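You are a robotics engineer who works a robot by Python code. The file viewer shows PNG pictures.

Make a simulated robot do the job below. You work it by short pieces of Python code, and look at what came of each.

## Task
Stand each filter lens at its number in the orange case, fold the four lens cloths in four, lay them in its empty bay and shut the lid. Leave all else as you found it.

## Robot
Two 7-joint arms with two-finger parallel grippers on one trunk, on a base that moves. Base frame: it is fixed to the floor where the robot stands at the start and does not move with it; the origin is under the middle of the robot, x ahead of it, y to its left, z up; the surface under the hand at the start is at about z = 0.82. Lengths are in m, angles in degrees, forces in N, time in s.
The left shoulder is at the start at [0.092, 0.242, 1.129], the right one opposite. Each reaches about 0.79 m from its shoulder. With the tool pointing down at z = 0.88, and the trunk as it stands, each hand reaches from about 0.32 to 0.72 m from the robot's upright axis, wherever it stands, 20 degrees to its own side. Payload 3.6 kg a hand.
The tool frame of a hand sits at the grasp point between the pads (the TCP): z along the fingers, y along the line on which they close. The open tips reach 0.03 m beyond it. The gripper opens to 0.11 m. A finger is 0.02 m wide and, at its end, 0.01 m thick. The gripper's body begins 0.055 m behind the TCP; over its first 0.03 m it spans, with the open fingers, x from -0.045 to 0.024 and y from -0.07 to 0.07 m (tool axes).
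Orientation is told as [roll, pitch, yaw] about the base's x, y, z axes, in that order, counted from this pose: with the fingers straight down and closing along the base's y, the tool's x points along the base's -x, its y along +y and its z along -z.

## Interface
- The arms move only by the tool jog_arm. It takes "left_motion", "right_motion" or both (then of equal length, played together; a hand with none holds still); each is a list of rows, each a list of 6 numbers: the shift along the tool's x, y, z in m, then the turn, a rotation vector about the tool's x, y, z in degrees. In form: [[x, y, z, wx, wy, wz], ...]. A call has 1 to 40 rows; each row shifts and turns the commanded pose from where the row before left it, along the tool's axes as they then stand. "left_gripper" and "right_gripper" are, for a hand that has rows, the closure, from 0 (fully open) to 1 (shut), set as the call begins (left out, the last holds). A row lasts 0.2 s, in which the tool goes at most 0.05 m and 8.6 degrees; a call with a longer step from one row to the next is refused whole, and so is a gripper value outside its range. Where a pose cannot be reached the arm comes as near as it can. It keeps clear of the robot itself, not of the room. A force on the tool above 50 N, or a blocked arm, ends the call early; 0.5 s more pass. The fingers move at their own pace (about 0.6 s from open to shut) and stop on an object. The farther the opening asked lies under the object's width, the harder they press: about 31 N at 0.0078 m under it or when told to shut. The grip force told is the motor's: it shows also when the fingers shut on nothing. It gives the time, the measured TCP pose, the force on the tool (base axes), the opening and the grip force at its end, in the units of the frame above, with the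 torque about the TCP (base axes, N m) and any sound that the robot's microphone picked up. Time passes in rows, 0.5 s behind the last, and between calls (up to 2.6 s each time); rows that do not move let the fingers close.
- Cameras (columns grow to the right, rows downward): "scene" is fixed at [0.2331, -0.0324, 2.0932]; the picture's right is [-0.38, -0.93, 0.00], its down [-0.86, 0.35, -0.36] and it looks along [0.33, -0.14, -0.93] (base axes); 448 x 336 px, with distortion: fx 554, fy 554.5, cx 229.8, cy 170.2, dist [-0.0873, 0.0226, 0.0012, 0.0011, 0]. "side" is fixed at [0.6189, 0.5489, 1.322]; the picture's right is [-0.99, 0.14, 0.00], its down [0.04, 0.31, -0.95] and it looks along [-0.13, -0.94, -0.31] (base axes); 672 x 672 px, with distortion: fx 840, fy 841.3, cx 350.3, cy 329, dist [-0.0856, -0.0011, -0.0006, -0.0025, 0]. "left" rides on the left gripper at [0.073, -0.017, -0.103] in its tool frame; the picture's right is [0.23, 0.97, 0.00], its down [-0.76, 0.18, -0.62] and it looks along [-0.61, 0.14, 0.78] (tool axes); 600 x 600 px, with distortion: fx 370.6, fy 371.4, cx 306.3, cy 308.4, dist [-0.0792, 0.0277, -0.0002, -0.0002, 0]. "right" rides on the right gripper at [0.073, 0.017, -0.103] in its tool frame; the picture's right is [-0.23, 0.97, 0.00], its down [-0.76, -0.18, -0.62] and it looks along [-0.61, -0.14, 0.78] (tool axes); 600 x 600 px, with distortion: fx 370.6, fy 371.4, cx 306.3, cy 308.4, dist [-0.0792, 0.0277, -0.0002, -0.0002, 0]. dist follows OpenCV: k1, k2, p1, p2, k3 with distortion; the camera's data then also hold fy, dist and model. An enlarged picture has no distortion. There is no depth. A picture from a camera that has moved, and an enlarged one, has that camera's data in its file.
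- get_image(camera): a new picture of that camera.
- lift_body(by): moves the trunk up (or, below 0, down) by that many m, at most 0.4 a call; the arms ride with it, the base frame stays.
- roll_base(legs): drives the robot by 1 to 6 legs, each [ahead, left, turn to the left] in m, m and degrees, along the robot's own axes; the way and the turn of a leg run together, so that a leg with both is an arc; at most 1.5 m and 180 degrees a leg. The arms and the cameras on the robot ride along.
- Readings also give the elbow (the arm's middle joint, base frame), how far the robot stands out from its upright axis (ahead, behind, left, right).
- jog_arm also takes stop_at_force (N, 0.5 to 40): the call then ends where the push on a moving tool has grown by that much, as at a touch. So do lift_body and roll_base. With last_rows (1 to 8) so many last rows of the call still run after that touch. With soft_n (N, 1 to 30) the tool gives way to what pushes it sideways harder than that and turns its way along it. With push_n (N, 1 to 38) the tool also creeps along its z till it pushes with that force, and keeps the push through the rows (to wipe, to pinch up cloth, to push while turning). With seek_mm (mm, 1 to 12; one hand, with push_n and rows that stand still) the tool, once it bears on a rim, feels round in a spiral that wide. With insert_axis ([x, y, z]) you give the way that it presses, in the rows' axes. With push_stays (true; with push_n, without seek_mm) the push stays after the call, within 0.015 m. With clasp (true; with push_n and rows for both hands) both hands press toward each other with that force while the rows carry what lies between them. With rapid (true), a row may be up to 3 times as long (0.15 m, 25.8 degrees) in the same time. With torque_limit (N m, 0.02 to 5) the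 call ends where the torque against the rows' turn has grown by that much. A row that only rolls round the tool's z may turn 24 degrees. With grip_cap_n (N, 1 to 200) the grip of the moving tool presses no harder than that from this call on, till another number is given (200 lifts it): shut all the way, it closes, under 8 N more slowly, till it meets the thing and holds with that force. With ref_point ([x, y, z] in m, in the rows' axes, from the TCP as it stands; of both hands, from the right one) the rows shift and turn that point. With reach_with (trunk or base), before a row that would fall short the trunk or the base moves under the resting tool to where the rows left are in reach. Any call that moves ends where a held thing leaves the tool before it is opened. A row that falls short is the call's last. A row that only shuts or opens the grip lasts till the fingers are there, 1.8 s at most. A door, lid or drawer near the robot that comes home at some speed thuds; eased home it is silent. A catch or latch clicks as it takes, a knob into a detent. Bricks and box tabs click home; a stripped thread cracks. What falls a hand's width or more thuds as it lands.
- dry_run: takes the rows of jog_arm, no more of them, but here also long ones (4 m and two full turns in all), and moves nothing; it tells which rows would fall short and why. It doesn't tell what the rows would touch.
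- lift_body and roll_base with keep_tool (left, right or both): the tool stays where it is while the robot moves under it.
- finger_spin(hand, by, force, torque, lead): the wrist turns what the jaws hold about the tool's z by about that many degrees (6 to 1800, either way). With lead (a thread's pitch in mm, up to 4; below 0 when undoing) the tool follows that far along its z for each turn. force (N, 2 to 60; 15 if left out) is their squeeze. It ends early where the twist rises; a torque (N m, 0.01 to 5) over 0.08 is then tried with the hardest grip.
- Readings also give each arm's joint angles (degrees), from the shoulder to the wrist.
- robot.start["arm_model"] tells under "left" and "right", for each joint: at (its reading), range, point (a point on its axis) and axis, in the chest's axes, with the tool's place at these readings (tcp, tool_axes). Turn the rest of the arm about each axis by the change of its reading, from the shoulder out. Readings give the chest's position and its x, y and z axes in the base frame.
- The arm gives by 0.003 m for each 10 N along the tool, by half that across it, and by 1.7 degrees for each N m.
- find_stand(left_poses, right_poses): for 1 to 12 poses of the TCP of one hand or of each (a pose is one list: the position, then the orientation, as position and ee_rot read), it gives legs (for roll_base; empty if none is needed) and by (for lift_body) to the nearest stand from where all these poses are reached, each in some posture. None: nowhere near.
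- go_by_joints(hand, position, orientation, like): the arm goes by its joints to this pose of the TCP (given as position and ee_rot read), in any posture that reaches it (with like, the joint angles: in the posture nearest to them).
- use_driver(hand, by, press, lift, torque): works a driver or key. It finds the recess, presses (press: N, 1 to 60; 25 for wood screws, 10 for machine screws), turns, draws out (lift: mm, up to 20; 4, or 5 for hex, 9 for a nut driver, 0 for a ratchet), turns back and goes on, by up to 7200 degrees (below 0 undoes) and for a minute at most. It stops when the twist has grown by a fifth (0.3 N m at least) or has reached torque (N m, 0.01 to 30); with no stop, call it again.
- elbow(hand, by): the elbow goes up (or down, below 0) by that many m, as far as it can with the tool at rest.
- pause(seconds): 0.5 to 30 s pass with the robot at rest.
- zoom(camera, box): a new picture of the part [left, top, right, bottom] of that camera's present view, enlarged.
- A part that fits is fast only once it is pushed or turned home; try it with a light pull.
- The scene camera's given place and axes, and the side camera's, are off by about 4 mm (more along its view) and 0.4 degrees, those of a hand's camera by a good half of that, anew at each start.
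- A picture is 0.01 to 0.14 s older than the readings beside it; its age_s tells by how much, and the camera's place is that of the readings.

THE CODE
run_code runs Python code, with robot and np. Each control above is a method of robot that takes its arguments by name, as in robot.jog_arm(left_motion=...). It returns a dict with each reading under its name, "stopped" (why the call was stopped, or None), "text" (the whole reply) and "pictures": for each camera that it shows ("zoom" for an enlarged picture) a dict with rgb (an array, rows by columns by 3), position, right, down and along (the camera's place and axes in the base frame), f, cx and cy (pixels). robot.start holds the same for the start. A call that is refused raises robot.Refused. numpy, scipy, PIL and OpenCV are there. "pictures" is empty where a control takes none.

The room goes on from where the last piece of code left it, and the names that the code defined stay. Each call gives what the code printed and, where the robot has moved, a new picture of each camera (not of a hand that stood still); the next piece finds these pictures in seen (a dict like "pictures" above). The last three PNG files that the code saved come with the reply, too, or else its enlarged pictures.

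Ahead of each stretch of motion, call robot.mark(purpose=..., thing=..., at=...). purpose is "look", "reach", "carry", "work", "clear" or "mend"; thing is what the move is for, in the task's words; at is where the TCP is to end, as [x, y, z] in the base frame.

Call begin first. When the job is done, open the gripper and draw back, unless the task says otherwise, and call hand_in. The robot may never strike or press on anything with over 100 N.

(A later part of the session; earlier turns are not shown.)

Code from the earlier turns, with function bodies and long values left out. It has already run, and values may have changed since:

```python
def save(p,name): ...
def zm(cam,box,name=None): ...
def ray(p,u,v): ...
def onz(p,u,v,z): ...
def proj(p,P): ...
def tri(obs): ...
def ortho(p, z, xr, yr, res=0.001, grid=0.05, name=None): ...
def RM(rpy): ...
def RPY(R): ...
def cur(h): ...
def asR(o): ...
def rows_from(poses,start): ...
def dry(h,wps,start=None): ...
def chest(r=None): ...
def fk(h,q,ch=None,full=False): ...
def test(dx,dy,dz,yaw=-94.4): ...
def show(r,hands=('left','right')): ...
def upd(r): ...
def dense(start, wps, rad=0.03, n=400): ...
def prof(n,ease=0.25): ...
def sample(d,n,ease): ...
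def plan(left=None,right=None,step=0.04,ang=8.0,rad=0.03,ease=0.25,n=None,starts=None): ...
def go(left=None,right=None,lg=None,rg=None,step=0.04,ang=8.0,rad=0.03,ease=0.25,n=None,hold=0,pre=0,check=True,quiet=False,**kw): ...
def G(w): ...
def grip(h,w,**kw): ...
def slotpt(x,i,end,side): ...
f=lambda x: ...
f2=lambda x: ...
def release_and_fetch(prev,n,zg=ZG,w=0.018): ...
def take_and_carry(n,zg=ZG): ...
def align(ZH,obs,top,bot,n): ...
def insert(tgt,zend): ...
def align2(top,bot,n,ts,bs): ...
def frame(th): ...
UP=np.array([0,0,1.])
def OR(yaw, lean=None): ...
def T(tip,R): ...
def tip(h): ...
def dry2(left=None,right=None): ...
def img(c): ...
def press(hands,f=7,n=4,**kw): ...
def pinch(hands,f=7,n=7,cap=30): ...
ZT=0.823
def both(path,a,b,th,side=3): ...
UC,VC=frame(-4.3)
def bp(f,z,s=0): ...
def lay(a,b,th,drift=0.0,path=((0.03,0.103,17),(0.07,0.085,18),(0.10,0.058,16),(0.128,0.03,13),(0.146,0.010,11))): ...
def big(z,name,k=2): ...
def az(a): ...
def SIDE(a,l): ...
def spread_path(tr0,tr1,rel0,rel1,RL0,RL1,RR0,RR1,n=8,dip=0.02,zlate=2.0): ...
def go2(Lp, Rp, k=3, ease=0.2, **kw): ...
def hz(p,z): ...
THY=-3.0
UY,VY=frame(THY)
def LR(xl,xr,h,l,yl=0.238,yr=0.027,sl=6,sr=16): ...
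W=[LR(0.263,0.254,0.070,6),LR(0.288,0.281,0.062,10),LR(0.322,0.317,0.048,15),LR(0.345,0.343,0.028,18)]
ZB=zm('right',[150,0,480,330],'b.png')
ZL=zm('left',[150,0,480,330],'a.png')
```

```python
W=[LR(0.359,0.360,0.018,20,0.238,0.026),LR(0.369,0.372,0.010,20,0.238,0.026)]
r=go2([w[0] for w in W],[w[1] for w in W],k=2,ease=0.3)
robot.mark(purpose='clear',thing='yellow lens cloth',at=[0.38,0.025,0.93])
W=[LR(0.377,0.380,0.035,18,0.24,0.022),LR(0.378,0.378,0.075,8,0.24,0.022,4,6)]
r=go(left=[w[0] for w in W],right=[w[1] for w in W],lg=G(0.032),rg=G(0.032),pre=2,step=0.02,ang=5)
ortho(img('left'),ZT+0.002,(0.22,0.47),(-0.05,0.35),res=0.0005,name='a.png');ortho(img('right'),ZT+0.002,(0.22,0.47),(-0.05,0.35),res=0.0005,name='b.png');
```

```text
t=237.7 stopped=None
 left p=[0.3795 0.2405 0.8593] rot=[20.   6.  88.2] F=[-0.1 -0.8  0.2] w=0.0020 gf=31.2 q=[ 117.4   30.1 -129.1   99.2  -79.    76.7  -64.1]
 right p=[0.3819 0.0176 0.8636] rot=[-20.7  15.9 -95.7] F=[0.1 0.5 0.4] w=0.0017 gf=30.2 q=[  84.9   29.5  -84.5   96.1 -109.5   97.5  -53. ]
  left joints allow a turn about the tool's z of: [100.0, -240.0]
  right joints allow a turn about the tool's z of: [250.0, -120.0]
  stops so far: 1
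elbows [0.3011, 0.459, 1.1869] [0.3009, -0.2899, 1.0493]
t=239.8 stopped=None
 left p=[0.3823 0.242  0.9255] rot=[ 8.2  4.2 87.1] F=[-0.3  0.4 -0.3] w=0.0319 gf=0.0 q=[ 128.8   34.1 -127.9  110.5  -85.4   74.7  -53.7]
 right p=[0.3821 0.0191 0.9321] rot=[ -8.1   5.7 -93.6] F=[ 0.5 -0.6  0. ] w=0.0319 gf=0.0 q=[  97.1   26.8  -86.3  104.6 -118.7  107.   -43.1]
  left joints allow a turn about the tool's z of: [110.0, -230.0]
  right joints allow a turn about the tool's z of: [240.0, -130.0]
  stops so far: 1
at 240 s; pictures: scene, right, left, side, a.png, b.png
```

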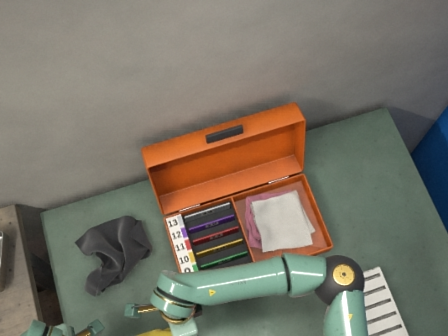

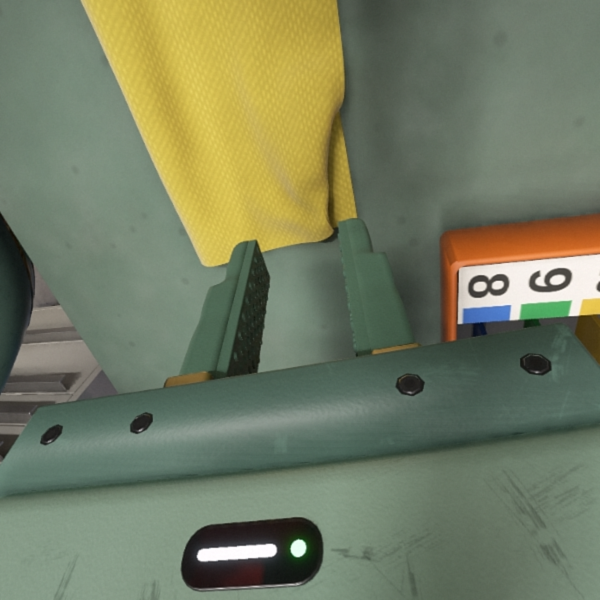

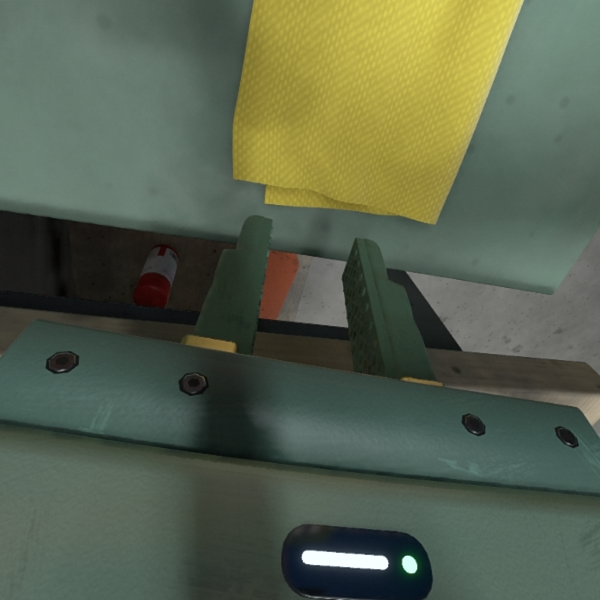

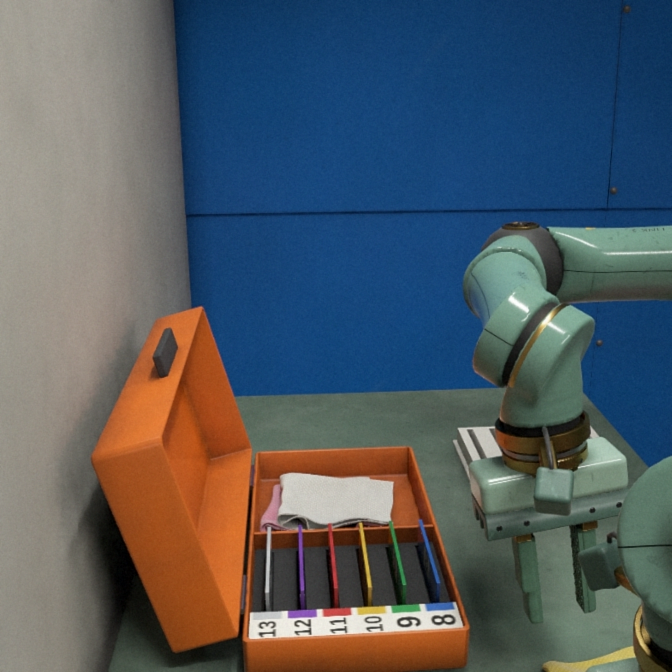

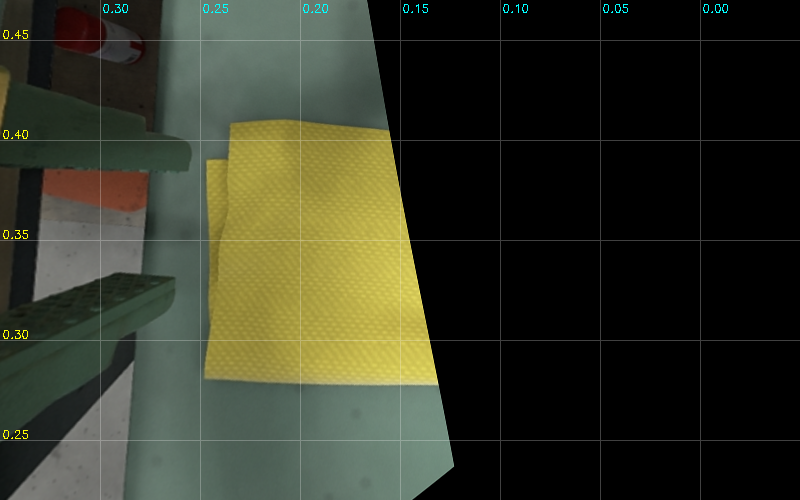

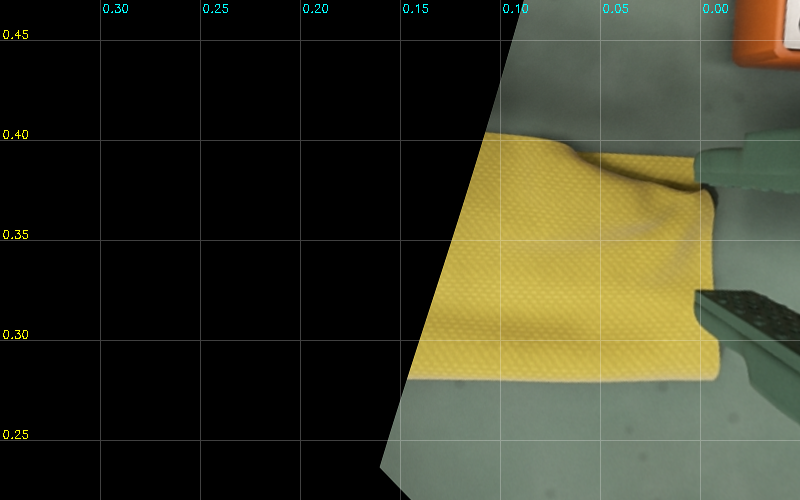

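```python
ZB=zm('right',[230,90,410,270],'b.png');ZS=zm('side',[520,600,632,672],'c.png');ZA=zm('scene',[140,296,210,336]);big(ZA,'a.png')
```

```text
at 240 s; pictures: b.png, c.png, a.png
```

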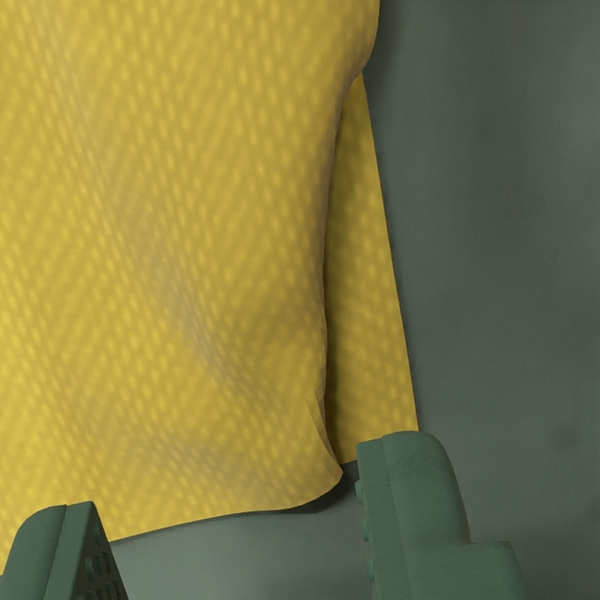

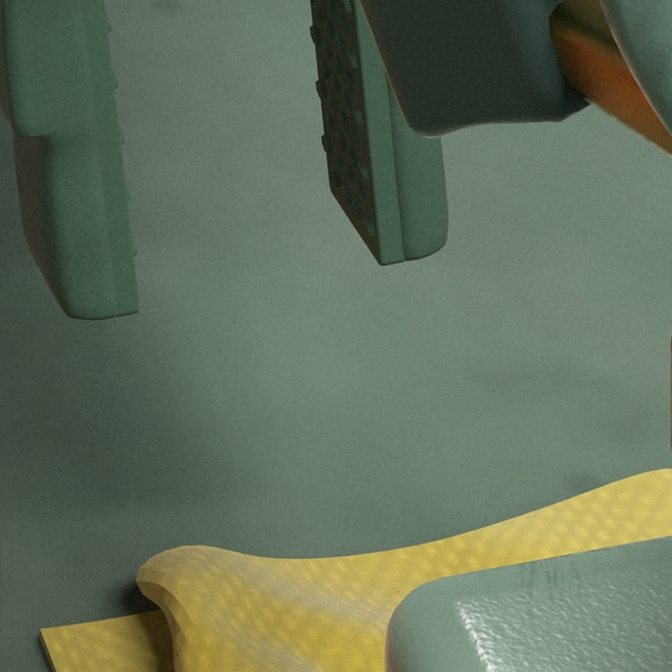

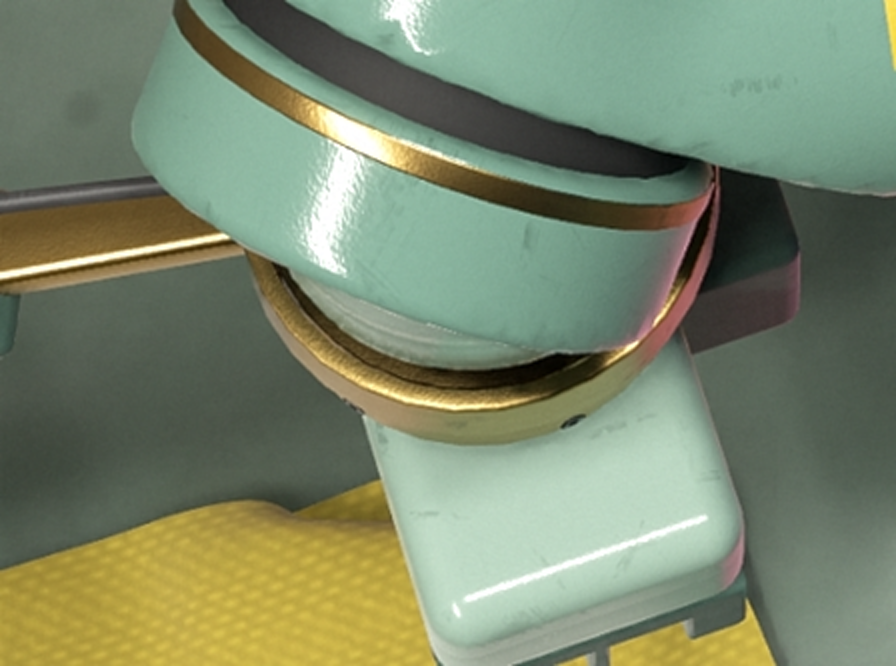

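```python
m=np.array([0.338,0.121,ZT]);RM2=OR(-180.5)
robot.mark(purpose='reach',thing='yellow lens cloth',at=list(m+UP*0.03))
r=go(left=[T([0.39,0.27,0.96],OR(86)),T([0.40,0.32,0.985],OR(84))],
     right=[T([0.36,0.05,0.9],OR(-135)),T(m+UP*0.058,OR(-172)),T(m+UP*0.028,RM2)],rg=G(0.046))
print(r['left_elbow'])
ortho(img('right'),ZT+0.003,(0.22,0.47),(-0.05,0.3),res=0.0005,name='b.png');
ZB=zm('right',[380,0,600,220],'a.png')
```

```text
t=243.1 stopped=None
 left p=[0.3998 0.3199 1.0147] rot=[-0.1 -0.1 84. ] F=[0.2 0.1 0.3] w=0.0319 gf=0.1 q=[ 142.3   46.4 -127.2  112.8  -93.6   90.1  -68.3]
 right p=[0.3379 0.1209 0.8808] rot=[  0.1  -0.2 179.9] F=[ 0.  -0.4  0.1] w=0.0458 gf=0.1 q=[  86.5    6.5  -85.3  101.6 -143.8  118.1   54.2]
  left joints allow a turn about the tool's z of: [100.0, -240.0]
  right joints allow a turn about the tool's z of: [130.0, -240.0]
  stops so far: 1
[0.2119, 0.532, 1.266]
at 243 s; pictures: scene, right, left, side, b.png, a.png
```

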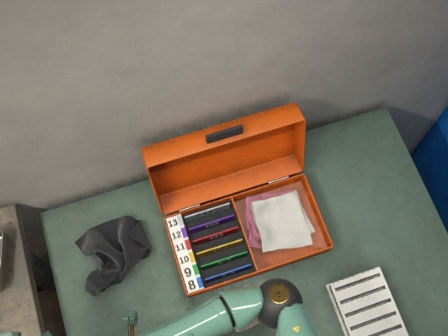

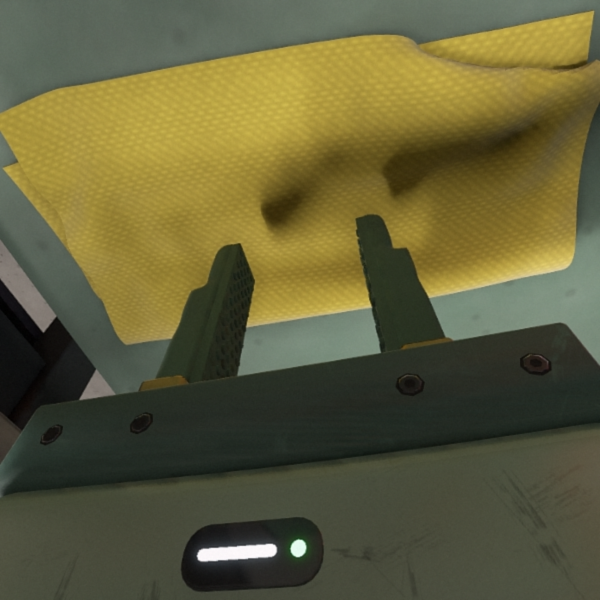

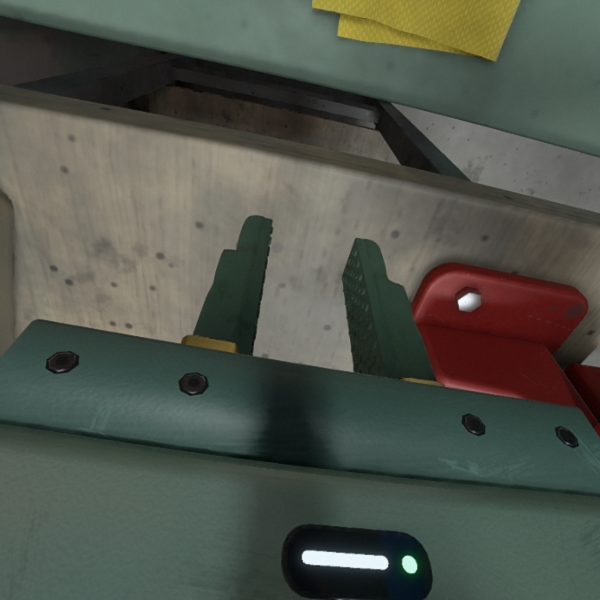

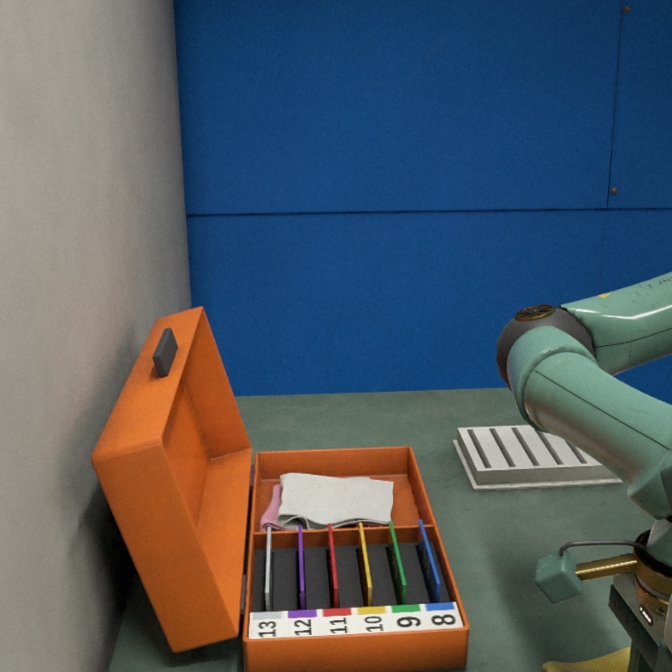

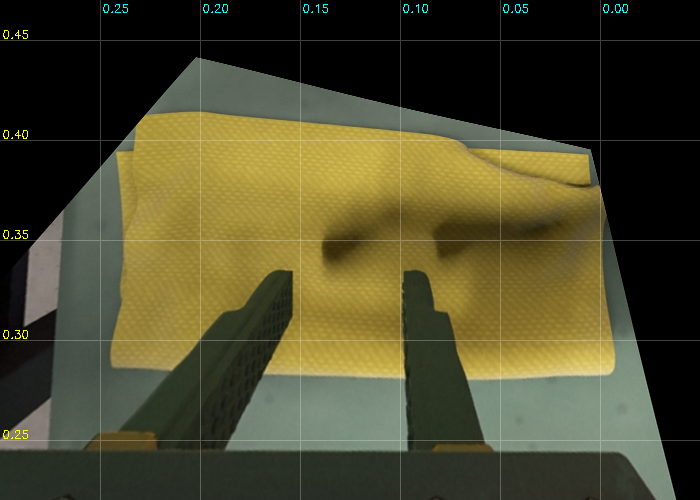

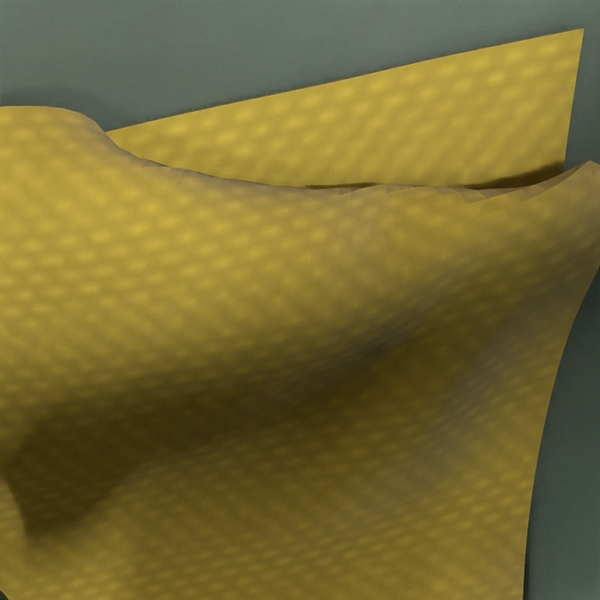

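```python
def pinch2(m,R):
    go(right=[T(m,R)],step=0.015)
    r=press(['right'],f=9,n=5)
    if r['right_ft_force'][2]<6: press(['right'],f=9,n=3)
    pinch(['right'],f=9,n=10,cap=7.5)
    return pinch(['right'],f=6,n=3,cap=25)
robot.mark(purpose='work',thing='yellow lens cloth',at=[0.342,0.12,0.853])
r=pinch2(np.array([0.342,0.120,0.829]),RM2)
ortho(img('right'),ZT+0.003,(0.22,0.47),(-0.05,0.3),res=0.0005,name='b.png');
```

```text
t=244.1 stopped=None
 right p=[0.3422 0.12   0.8591] rot=[ -0.1   0.4 179.4] F=[ 0.  -0.6 -0.1] w=0.0458 gf=0.1 q=[  85.3    6.9  -87.7  100.6 -143.9  114.    56. ]
  right joints allow a turn about the tool's z of: [130.0, -240.0]
  stops so far: 1
t=245.3 stopped=None
 right p=[0.3421 0.1201 0.8523] rot=[  0.1   0.4 179.5] F=[-0.6 -1.4  9.1] w=0.0458 gf=0.2 q=[  84.7    6.7  -88.2  100.  -144.3  113.4   56. ]
  left_mean force: [0.02, 0.04, 0.35]
  right_mean force: [-0.08, -0.71, 4.76]
  right joints allow a turn about the tool's z of: [130.0, -250.0]
  stops so far: 1
t=250.3 stopped=None
 right p=[0.3422 0.1203 0.8524] rot=[  0.    0.3 179.6] F=[-0.6 -1.7  8.5] w=0.0096 gf=5.4 q=[  84.7    6.7  -88.2  100.  -144.1  113.2   55.9]
  left_mean force: [-0.06, 0.04, 0.28]
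  right_mean force: [-0.71, -1.81, 8.78]
  right joints allow a turn about the tool's z of: [130.0, -250.0]
  stops so far: 1
t=251.3 stopped=None
 right p=[0.342  0.1205 0.8525] rot=[ -0.2   0.5 179.6] F=[ 1.7 -0.5  6.4] w=0.0029 gf=31.0 q=[  84.7    6.8  -88.2  100.3 -144.2  113.1   56.1]
  left_mean force: [-0.06, 0.07, 0.29]
  right_mean force: [0.0, -0.53, 7.29]
  right joints allow a turn about the tool's z of: [130.0, -250.0]
  stops so far: 1
at 251 s; pictures: scene, right, side, b.png
```

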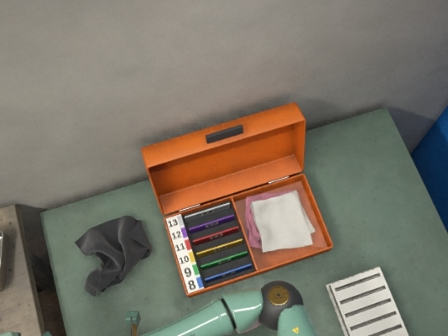

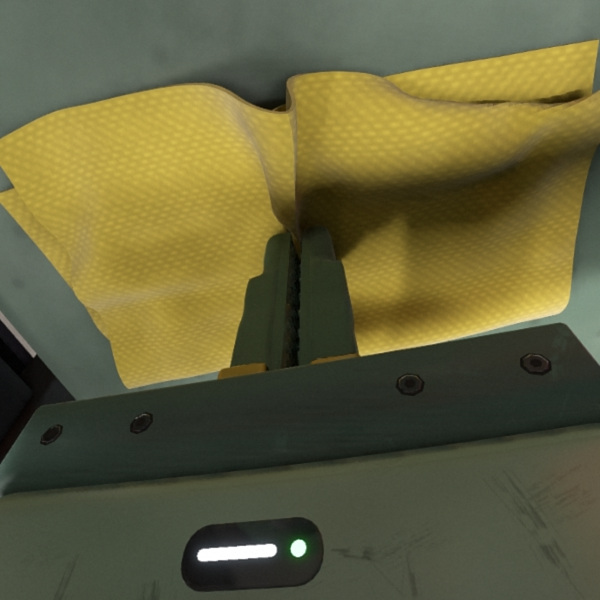

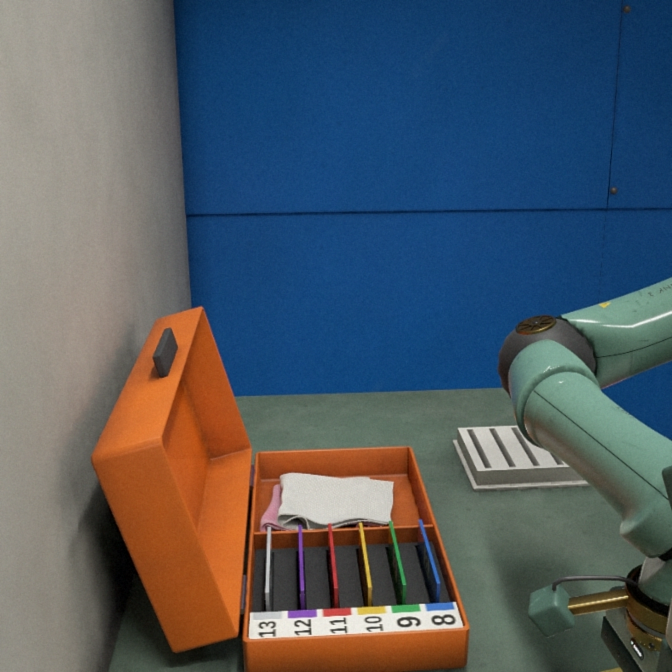

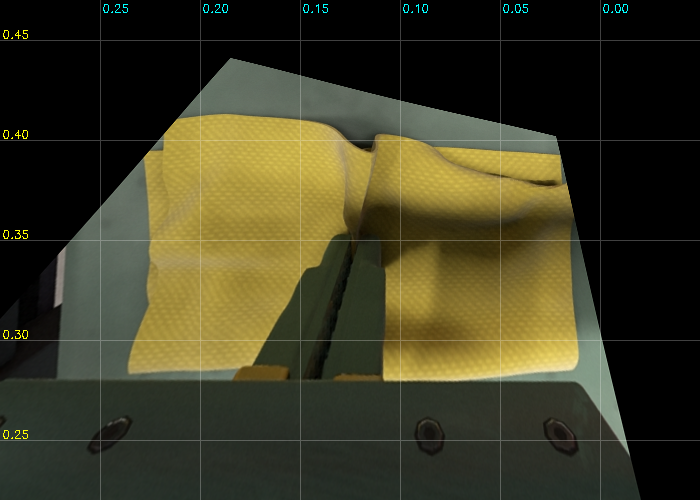

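```python
m0=tip('right')
robot.mark(purpose='carry',thing='yellow lens cloth',at=list(bp(0.05,0.89)))
r=go(right=[T(m0+UP*0.155,RM2),T([0.335,-0.10,0.99],OR(-182))],step=0.026,ang=6,rad=0.05)
ZS=zm('side',[440,380,640,600],'c.png')
ZB=zm('right',[150,0,450,300],'b.png')
```

```text
t=255.2 stopped=None
 right p=[ 0.3348 -0.1008  1.0179] rot=[  0.1  -0.5 178. ] F=[ 0.  -0.3 -0.1] w=0.0029 gf=30.9 q=[ 103.8   47.3  -75.7  125.8 -124.5  127.9   36.4]
  right joints allow a turn about the tool's z of: [160.0, -220.0]
  stops so far: 1
at 256 s; pictures: scene, right, side, c.png, b.png
```

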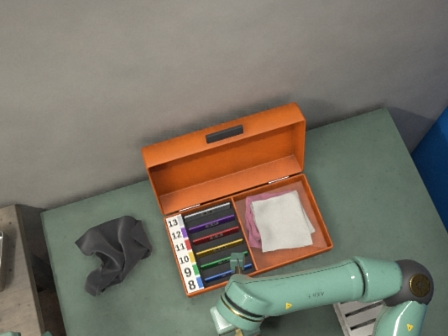

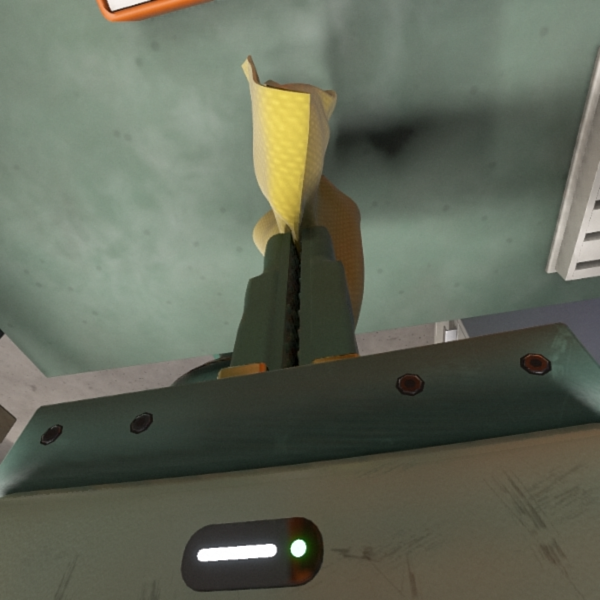

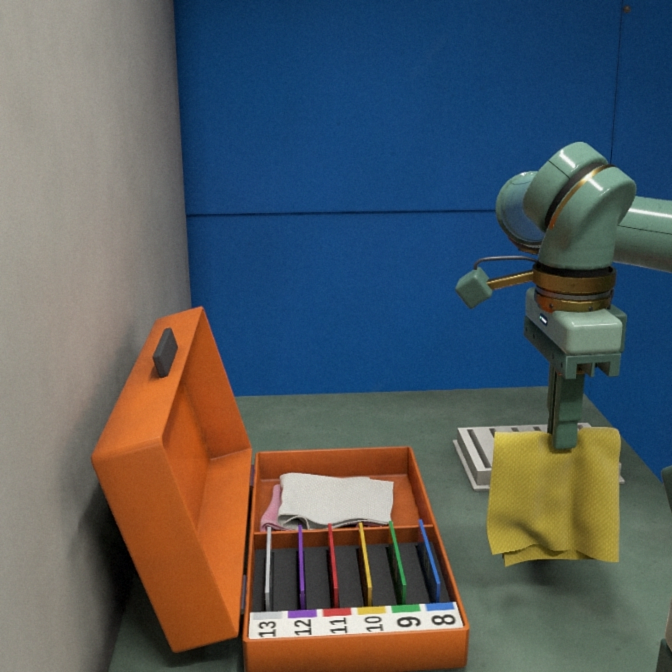

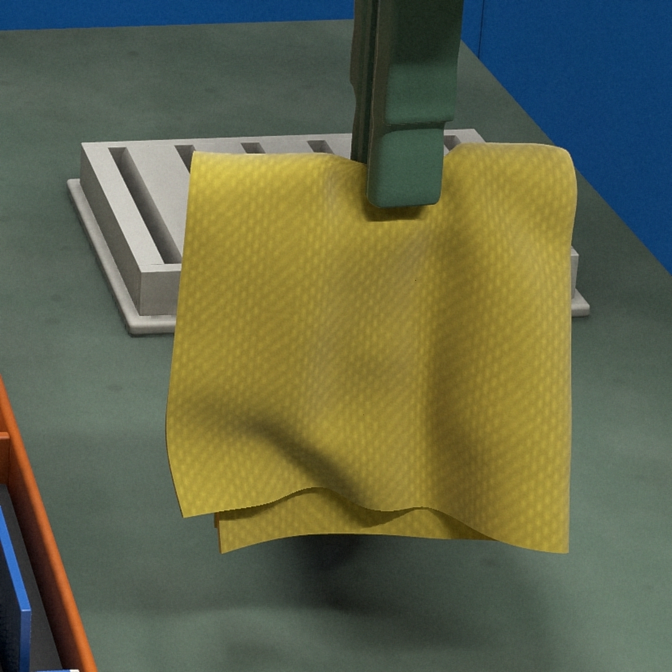

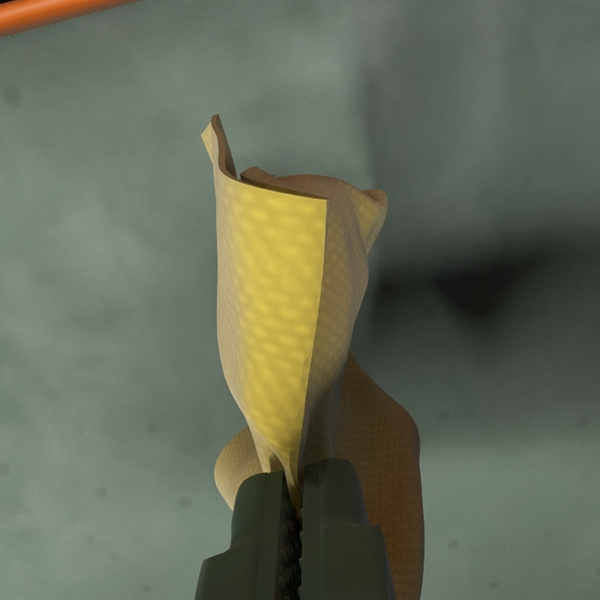

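```python
ZA=zm('scene',[195,265,275,336]);big(ZA,'a.png')
ZB=zm('right',[235,45,355,165],'b.png')
```

```text
at 257 s; pictures: a.png, b.png
```

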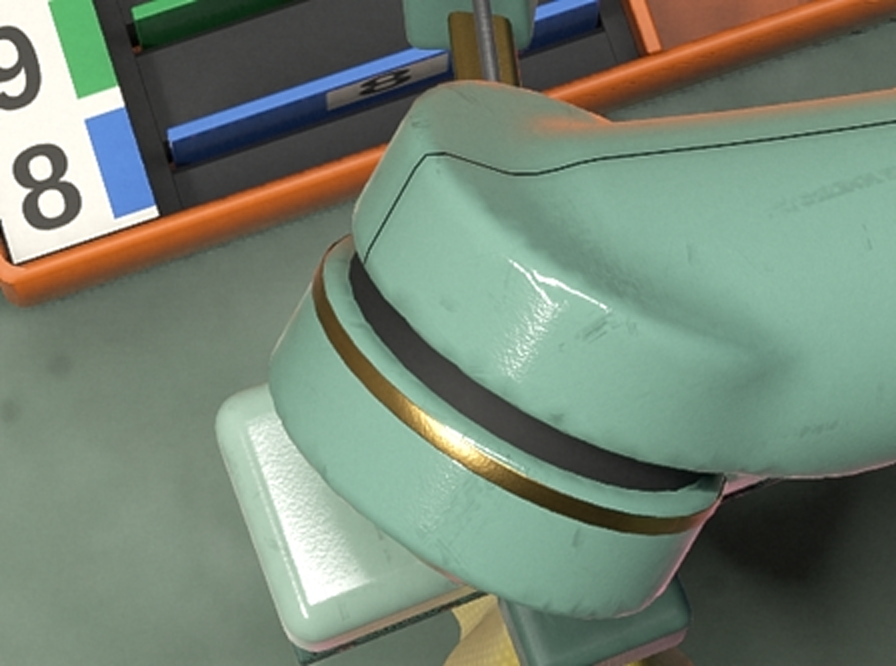

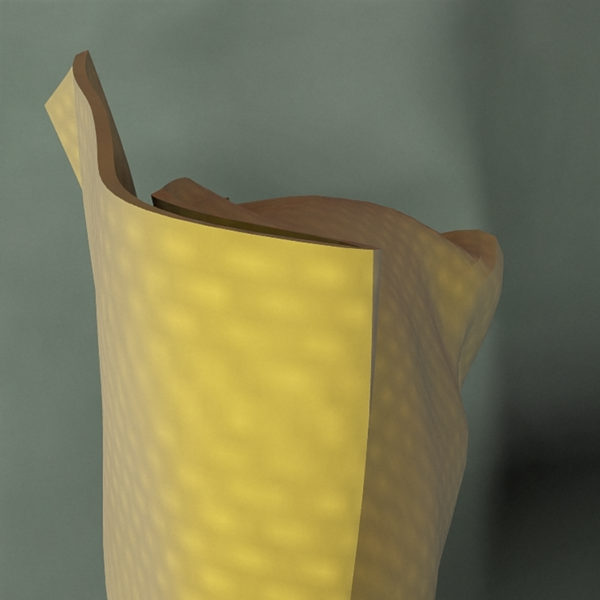

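```python
r=go(right=[T([0.345,-0.20,0.985],OR(-135)),T(bp(-0.15,0.978,-0.004),OR(-94.3))],step=0.02,ang=6,rad=0.05)
ZS=zm('side',[425,370,575,520],'c.png')
ZA=zm('scene',[255,250,325,320]);big(ZA,'a.png')
ZB=zm('right',[180,20,420,260],'b.png')
```

```text
t=260.7 stopped=None
 right p=[ 0.3637 -0.2689  1.0082] rot=[  0.2  -0.3 -94.4] F=[ 0.1 -0.3  0. ] w=0.0029 gf=30.9 q=[ 115.8   73.   -92.6  118.1 -123.   121.   -81.4]
  right joints allow a turn about the tool's z of: [280.0, -90.0]
  stops so far: 1
at 261 s; pictures: scene, right, side, c.png, a.png, b.png
```

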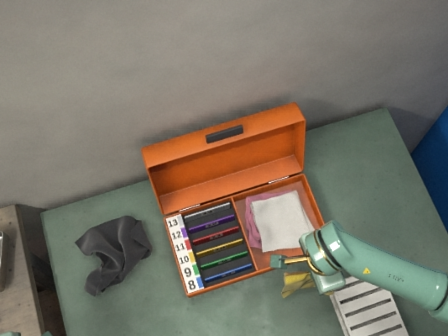

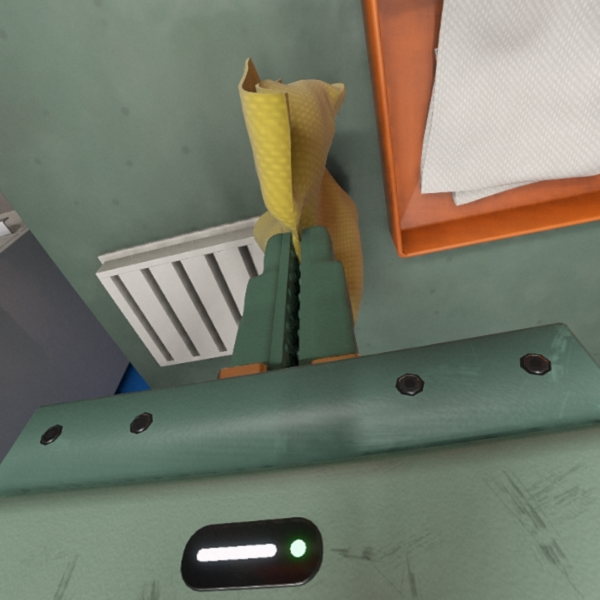

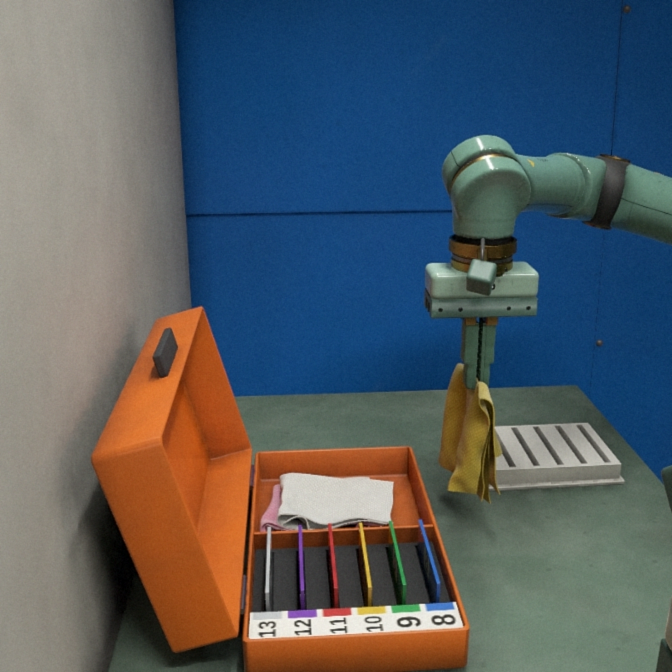

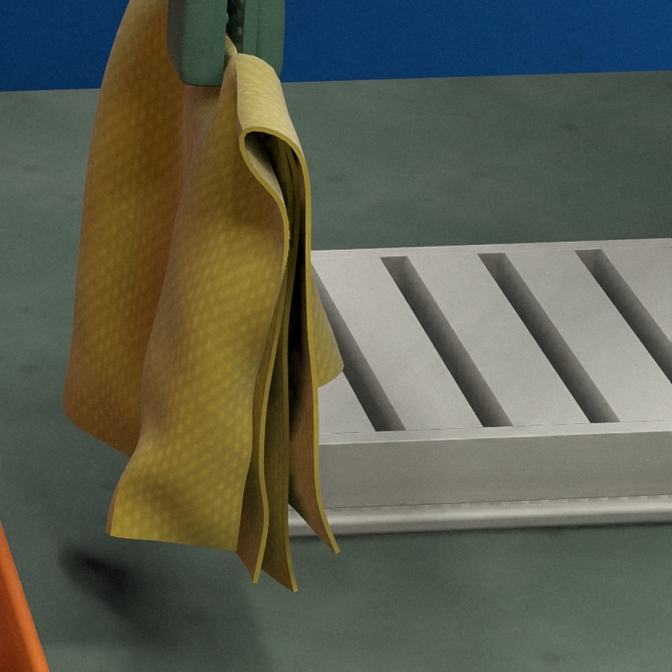

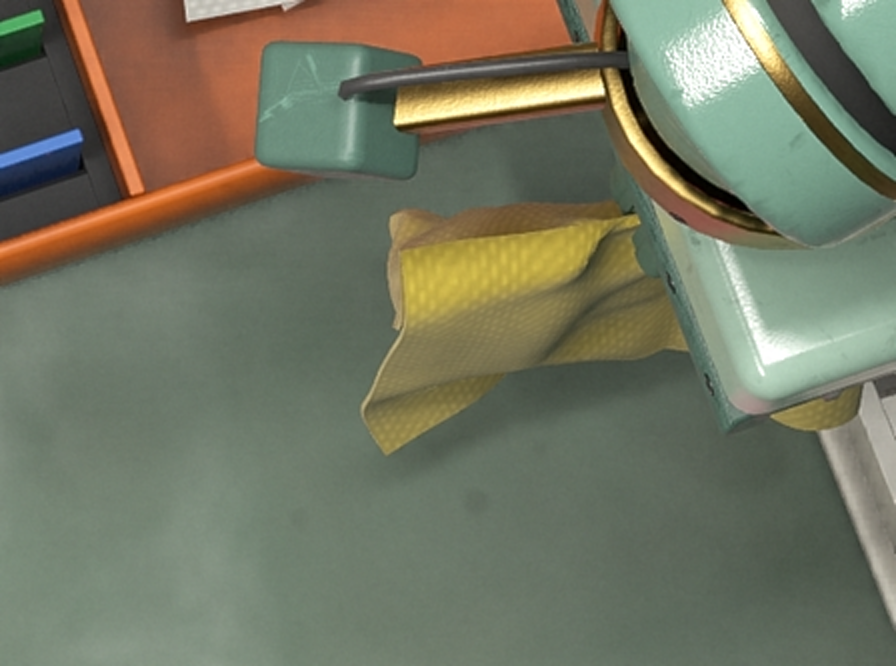

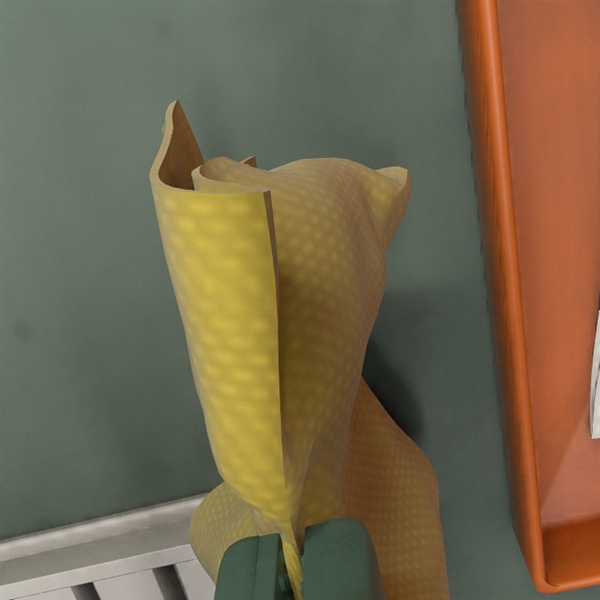

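```python
print('crease',tri([(ZS,110,535),(ZA,197,106)]),tri([(ZS,110,535),(ZB,402,168)]))
print('tip',tri([(ZS,236,548),(ZA,199,164)]),tri([(ZS,236,548),(ZB,253,156)]))
print('c2',tri([(ZS,256,583),(ZB,253,156)]),'c4',tri([(ZS,338,552),(ZA,194,227)]),tip('right'))
ZS2=zm('side',[440,460,510,520],'c.png')
```

```text
crease (array([ 0.398 , -0.2302,  0.8764]), [0.0011, 0.0011]) (array([ 0.3981, -0.2308,  0.8763]), [0.0008, 0.0008])
tip (array([ 0.3713, -0.2191,  0.8774]), [0.0007, 0.0007]) (array([ 0.3682, -0.2186,  0.8772]), [0.0025, 0.0025])
c2 (array([ 0.3651, -0.2189,  0.8673]), [0.0001, 0.0001]) c4 (array([ 0.3478, -0.2056,  0.8812]), [0.0017, 0.0017]) [ 0.3638 -0.2691  0.9782]
at 261 s; pictures: c.png
```

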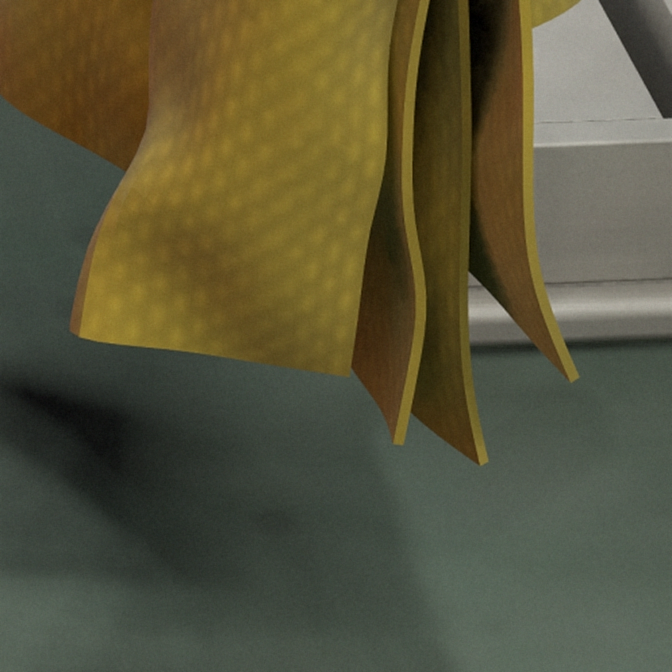

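```python
RB=OR(-94.3);s=-0.003
r=go(right=[T(bp(-0.11,0.95,s),RB),T(bp(-0.05,0.928,s),RB),T(bp(-0.008,0.912,s),RB)],step=0.018,ease=0.2)
ZS=zm('side',[270,390,470,590],'c.png')
ZB=zm('right',[100,0,450,350],'b.png')
```

```text
t=263.8 stopped=None
 right p=[ 0.5056 -0.2796  0.9425] rot=[  0.1   0.1 -94.6] F=[-0.4 -0.3  0.1] w=0.0029 gf=31.2 q=[ 105.1   53.   -94.4   81.7 -121.9  107.4  -90.9]
  right joints allow a turn about the tool's z of: [280.0, -80.0]
  stops so far: 1
at 264 s; pictures: scene, right, side, c.png, b.png
```

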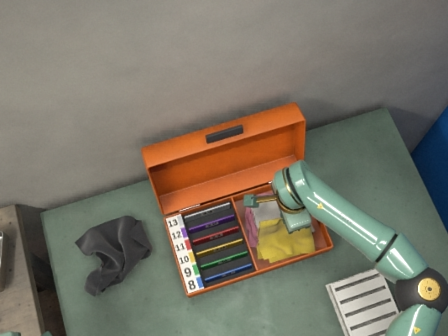

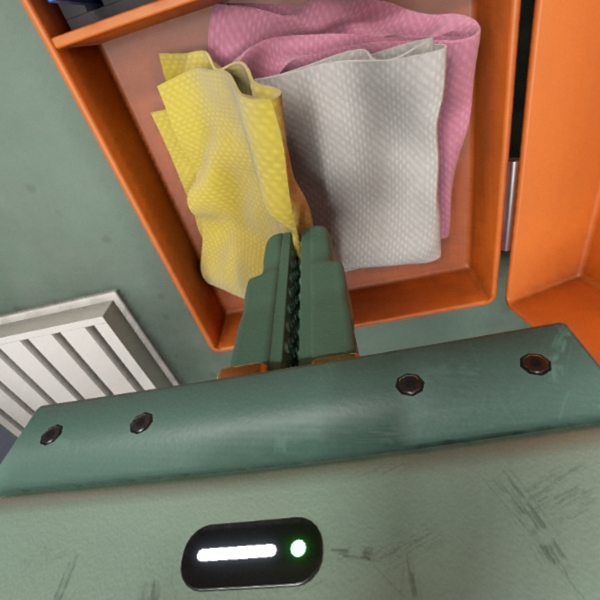

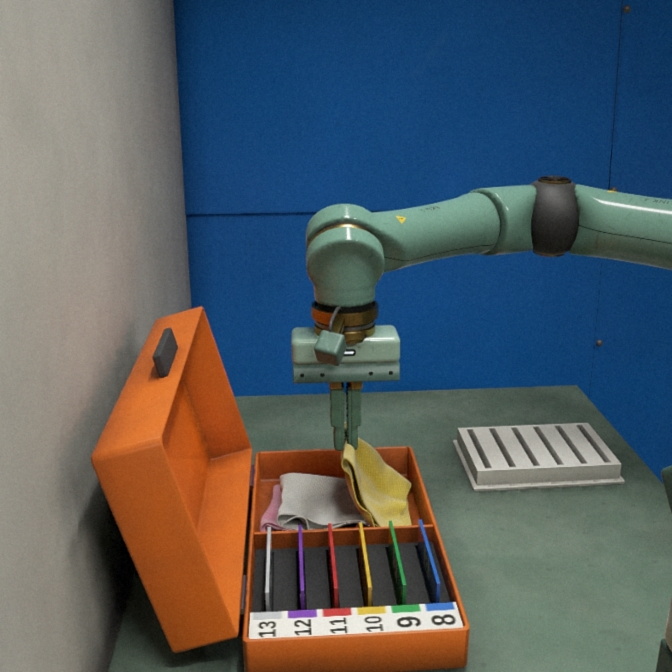

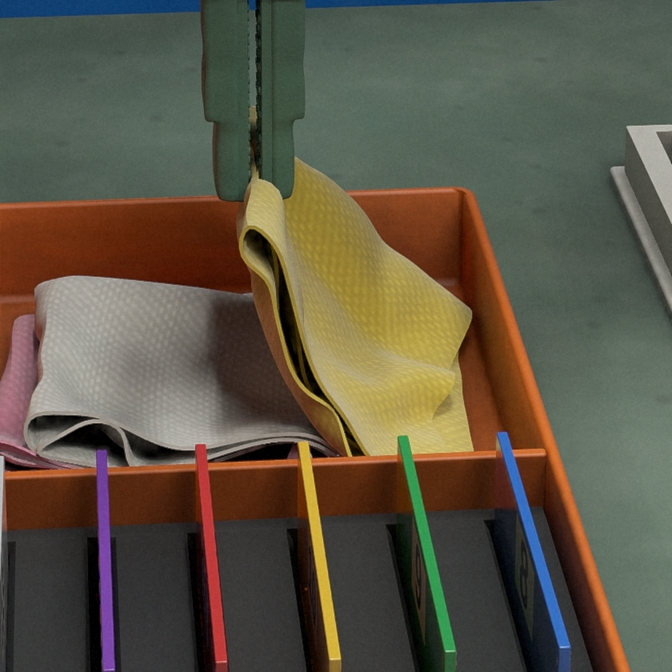

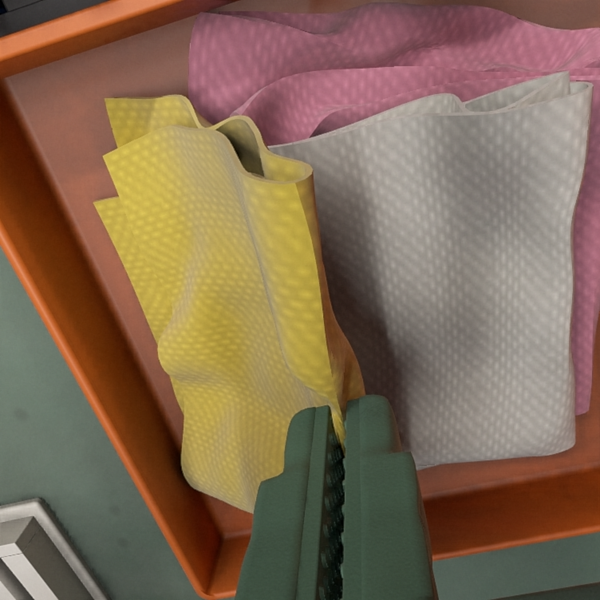

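```python
RE=OR(-94.3,UC[:2]*12)
r=go(right=[T(bp(0.018,0.887,s),OR(-94.3,UC[:2]*8)),T(bp(0.038,0.856,s),RE)],step=0.014,ang=5)
robot.mark(purpose='clear',thing='yellow lens cloth',at=list(bp(0.02,0.96)))
r=go(right=[T(bp(0.04,0.878,s),RE),T(bp(0.015,0.925,s),OR(-94.3))],rg=G(0.024),pre=2,step=0.02,ang=5,grip_cap_n=200)
ZS=zm('side',[240,400,440,600],'c.png')
ortho(img('right'),0.845,(0.40,0.64),(-0.39,-0.15),res=0.0004,name='b.png');
```

```text
t=265.7 stopped=None
 right p=[ 0.5576 -0.283   0.8855] rot=[-11.7   0.2 -94.3] F=[ 0.  -0.2  0. ] w=0.0029 gf=30.8 q=[  99.6   30.9 -100.8   39.2 -116.4  113.1 -115.2]
  right joints allow a turn about the tool's z of: [300.0, -50.0]
  stops so far: 1
t=268.0 stopped=None
 right p=[ 0.5296 -0.2812  0.955 ] rot=[ -0.4  -0.2 -94.2] F=[ 0.3 -0.2 -0.5] w=0.0238 gf=0.0 q=[ 107.6   48.1  -96.6   72.8 -120.5  108.8  -96.1]
  right joints allow a turn about the tool's z of: [290.0, -80.0]
  stops so far: 1
at 268 s; pictures: scene, right, side, c.png, b.png
```

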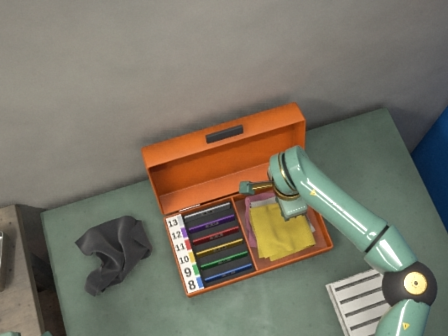

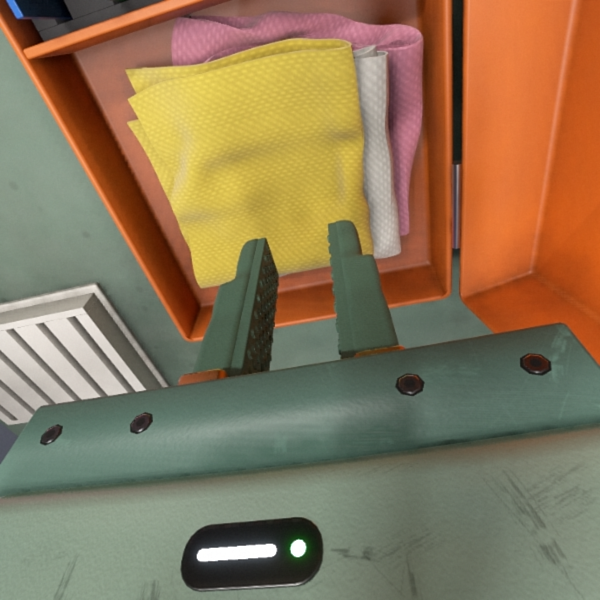

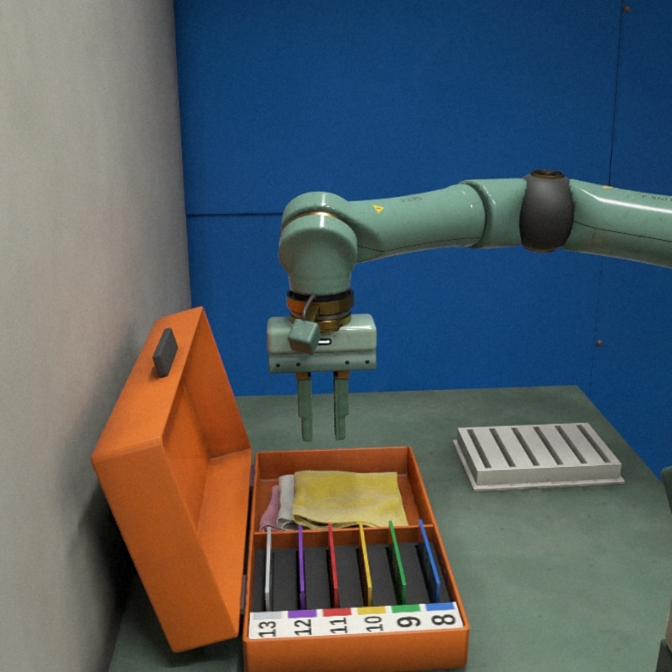

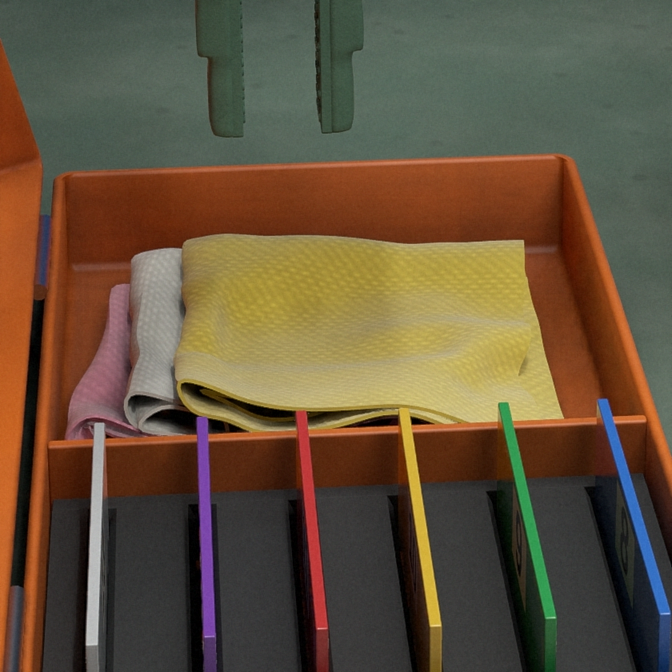

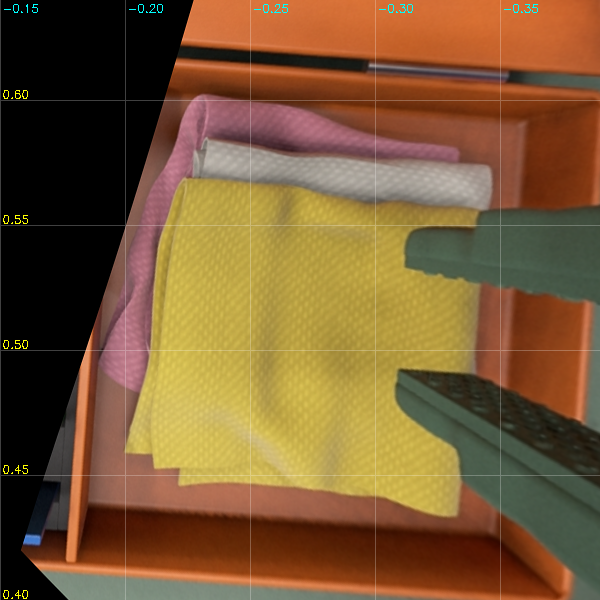

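```python
A=np.array([0.6545,0.190,ZT]);bisA=np.array([-0.42,-0.907,0]);lnA=np.array([-0.907,0.42])
RA=OR(155.2,lnA*17)
cA=A+bisA*0.025-np.array([*lnA,0])*0.006
robot.mark(purpose='reach',thing='dark lens cloth',at=list(cA+UP*0.03))
dry2(left=[T([0.53,0.25,0.97],OR(120,lnA*8)),T(cA+UP*0.05,RA),T(cA-UP*0.004,RA)])
r=go(left=[T([0.53,0.25,0.975],OR(120,lnA*8)),T(cA+UP*0.09+np.array([-0.015,0.01,0]),OR(150,lnA*16)),T(cA+UP*0.05,RA)],lg=G(0.034),rad=0.04)
print(r['left_elbow'])
ortho(img('left'),0.825,(0.52,0.74),(0.05,0.29),res=0.0004,name='b.png',grid=0.02);
```

```text
every row is in reach
t=270.9 stopped=None
 left p=[0.6413 0.1685 0.9015] rot=[ -0.1  17.  155.1] F=[-0.1  0.2  0.9] w=0.0348 gf=0.1 q=[ 105.7    5.3 -114.7   42.2  -91.5   71.    -9.9]
  left joints allow a turn about the tool's z of: [160.0, -180.0]
  stops so far: 1
[0.3391, 0.3251, 1.1379]
at 271 s; pictures: scene, left, side, b.png
```

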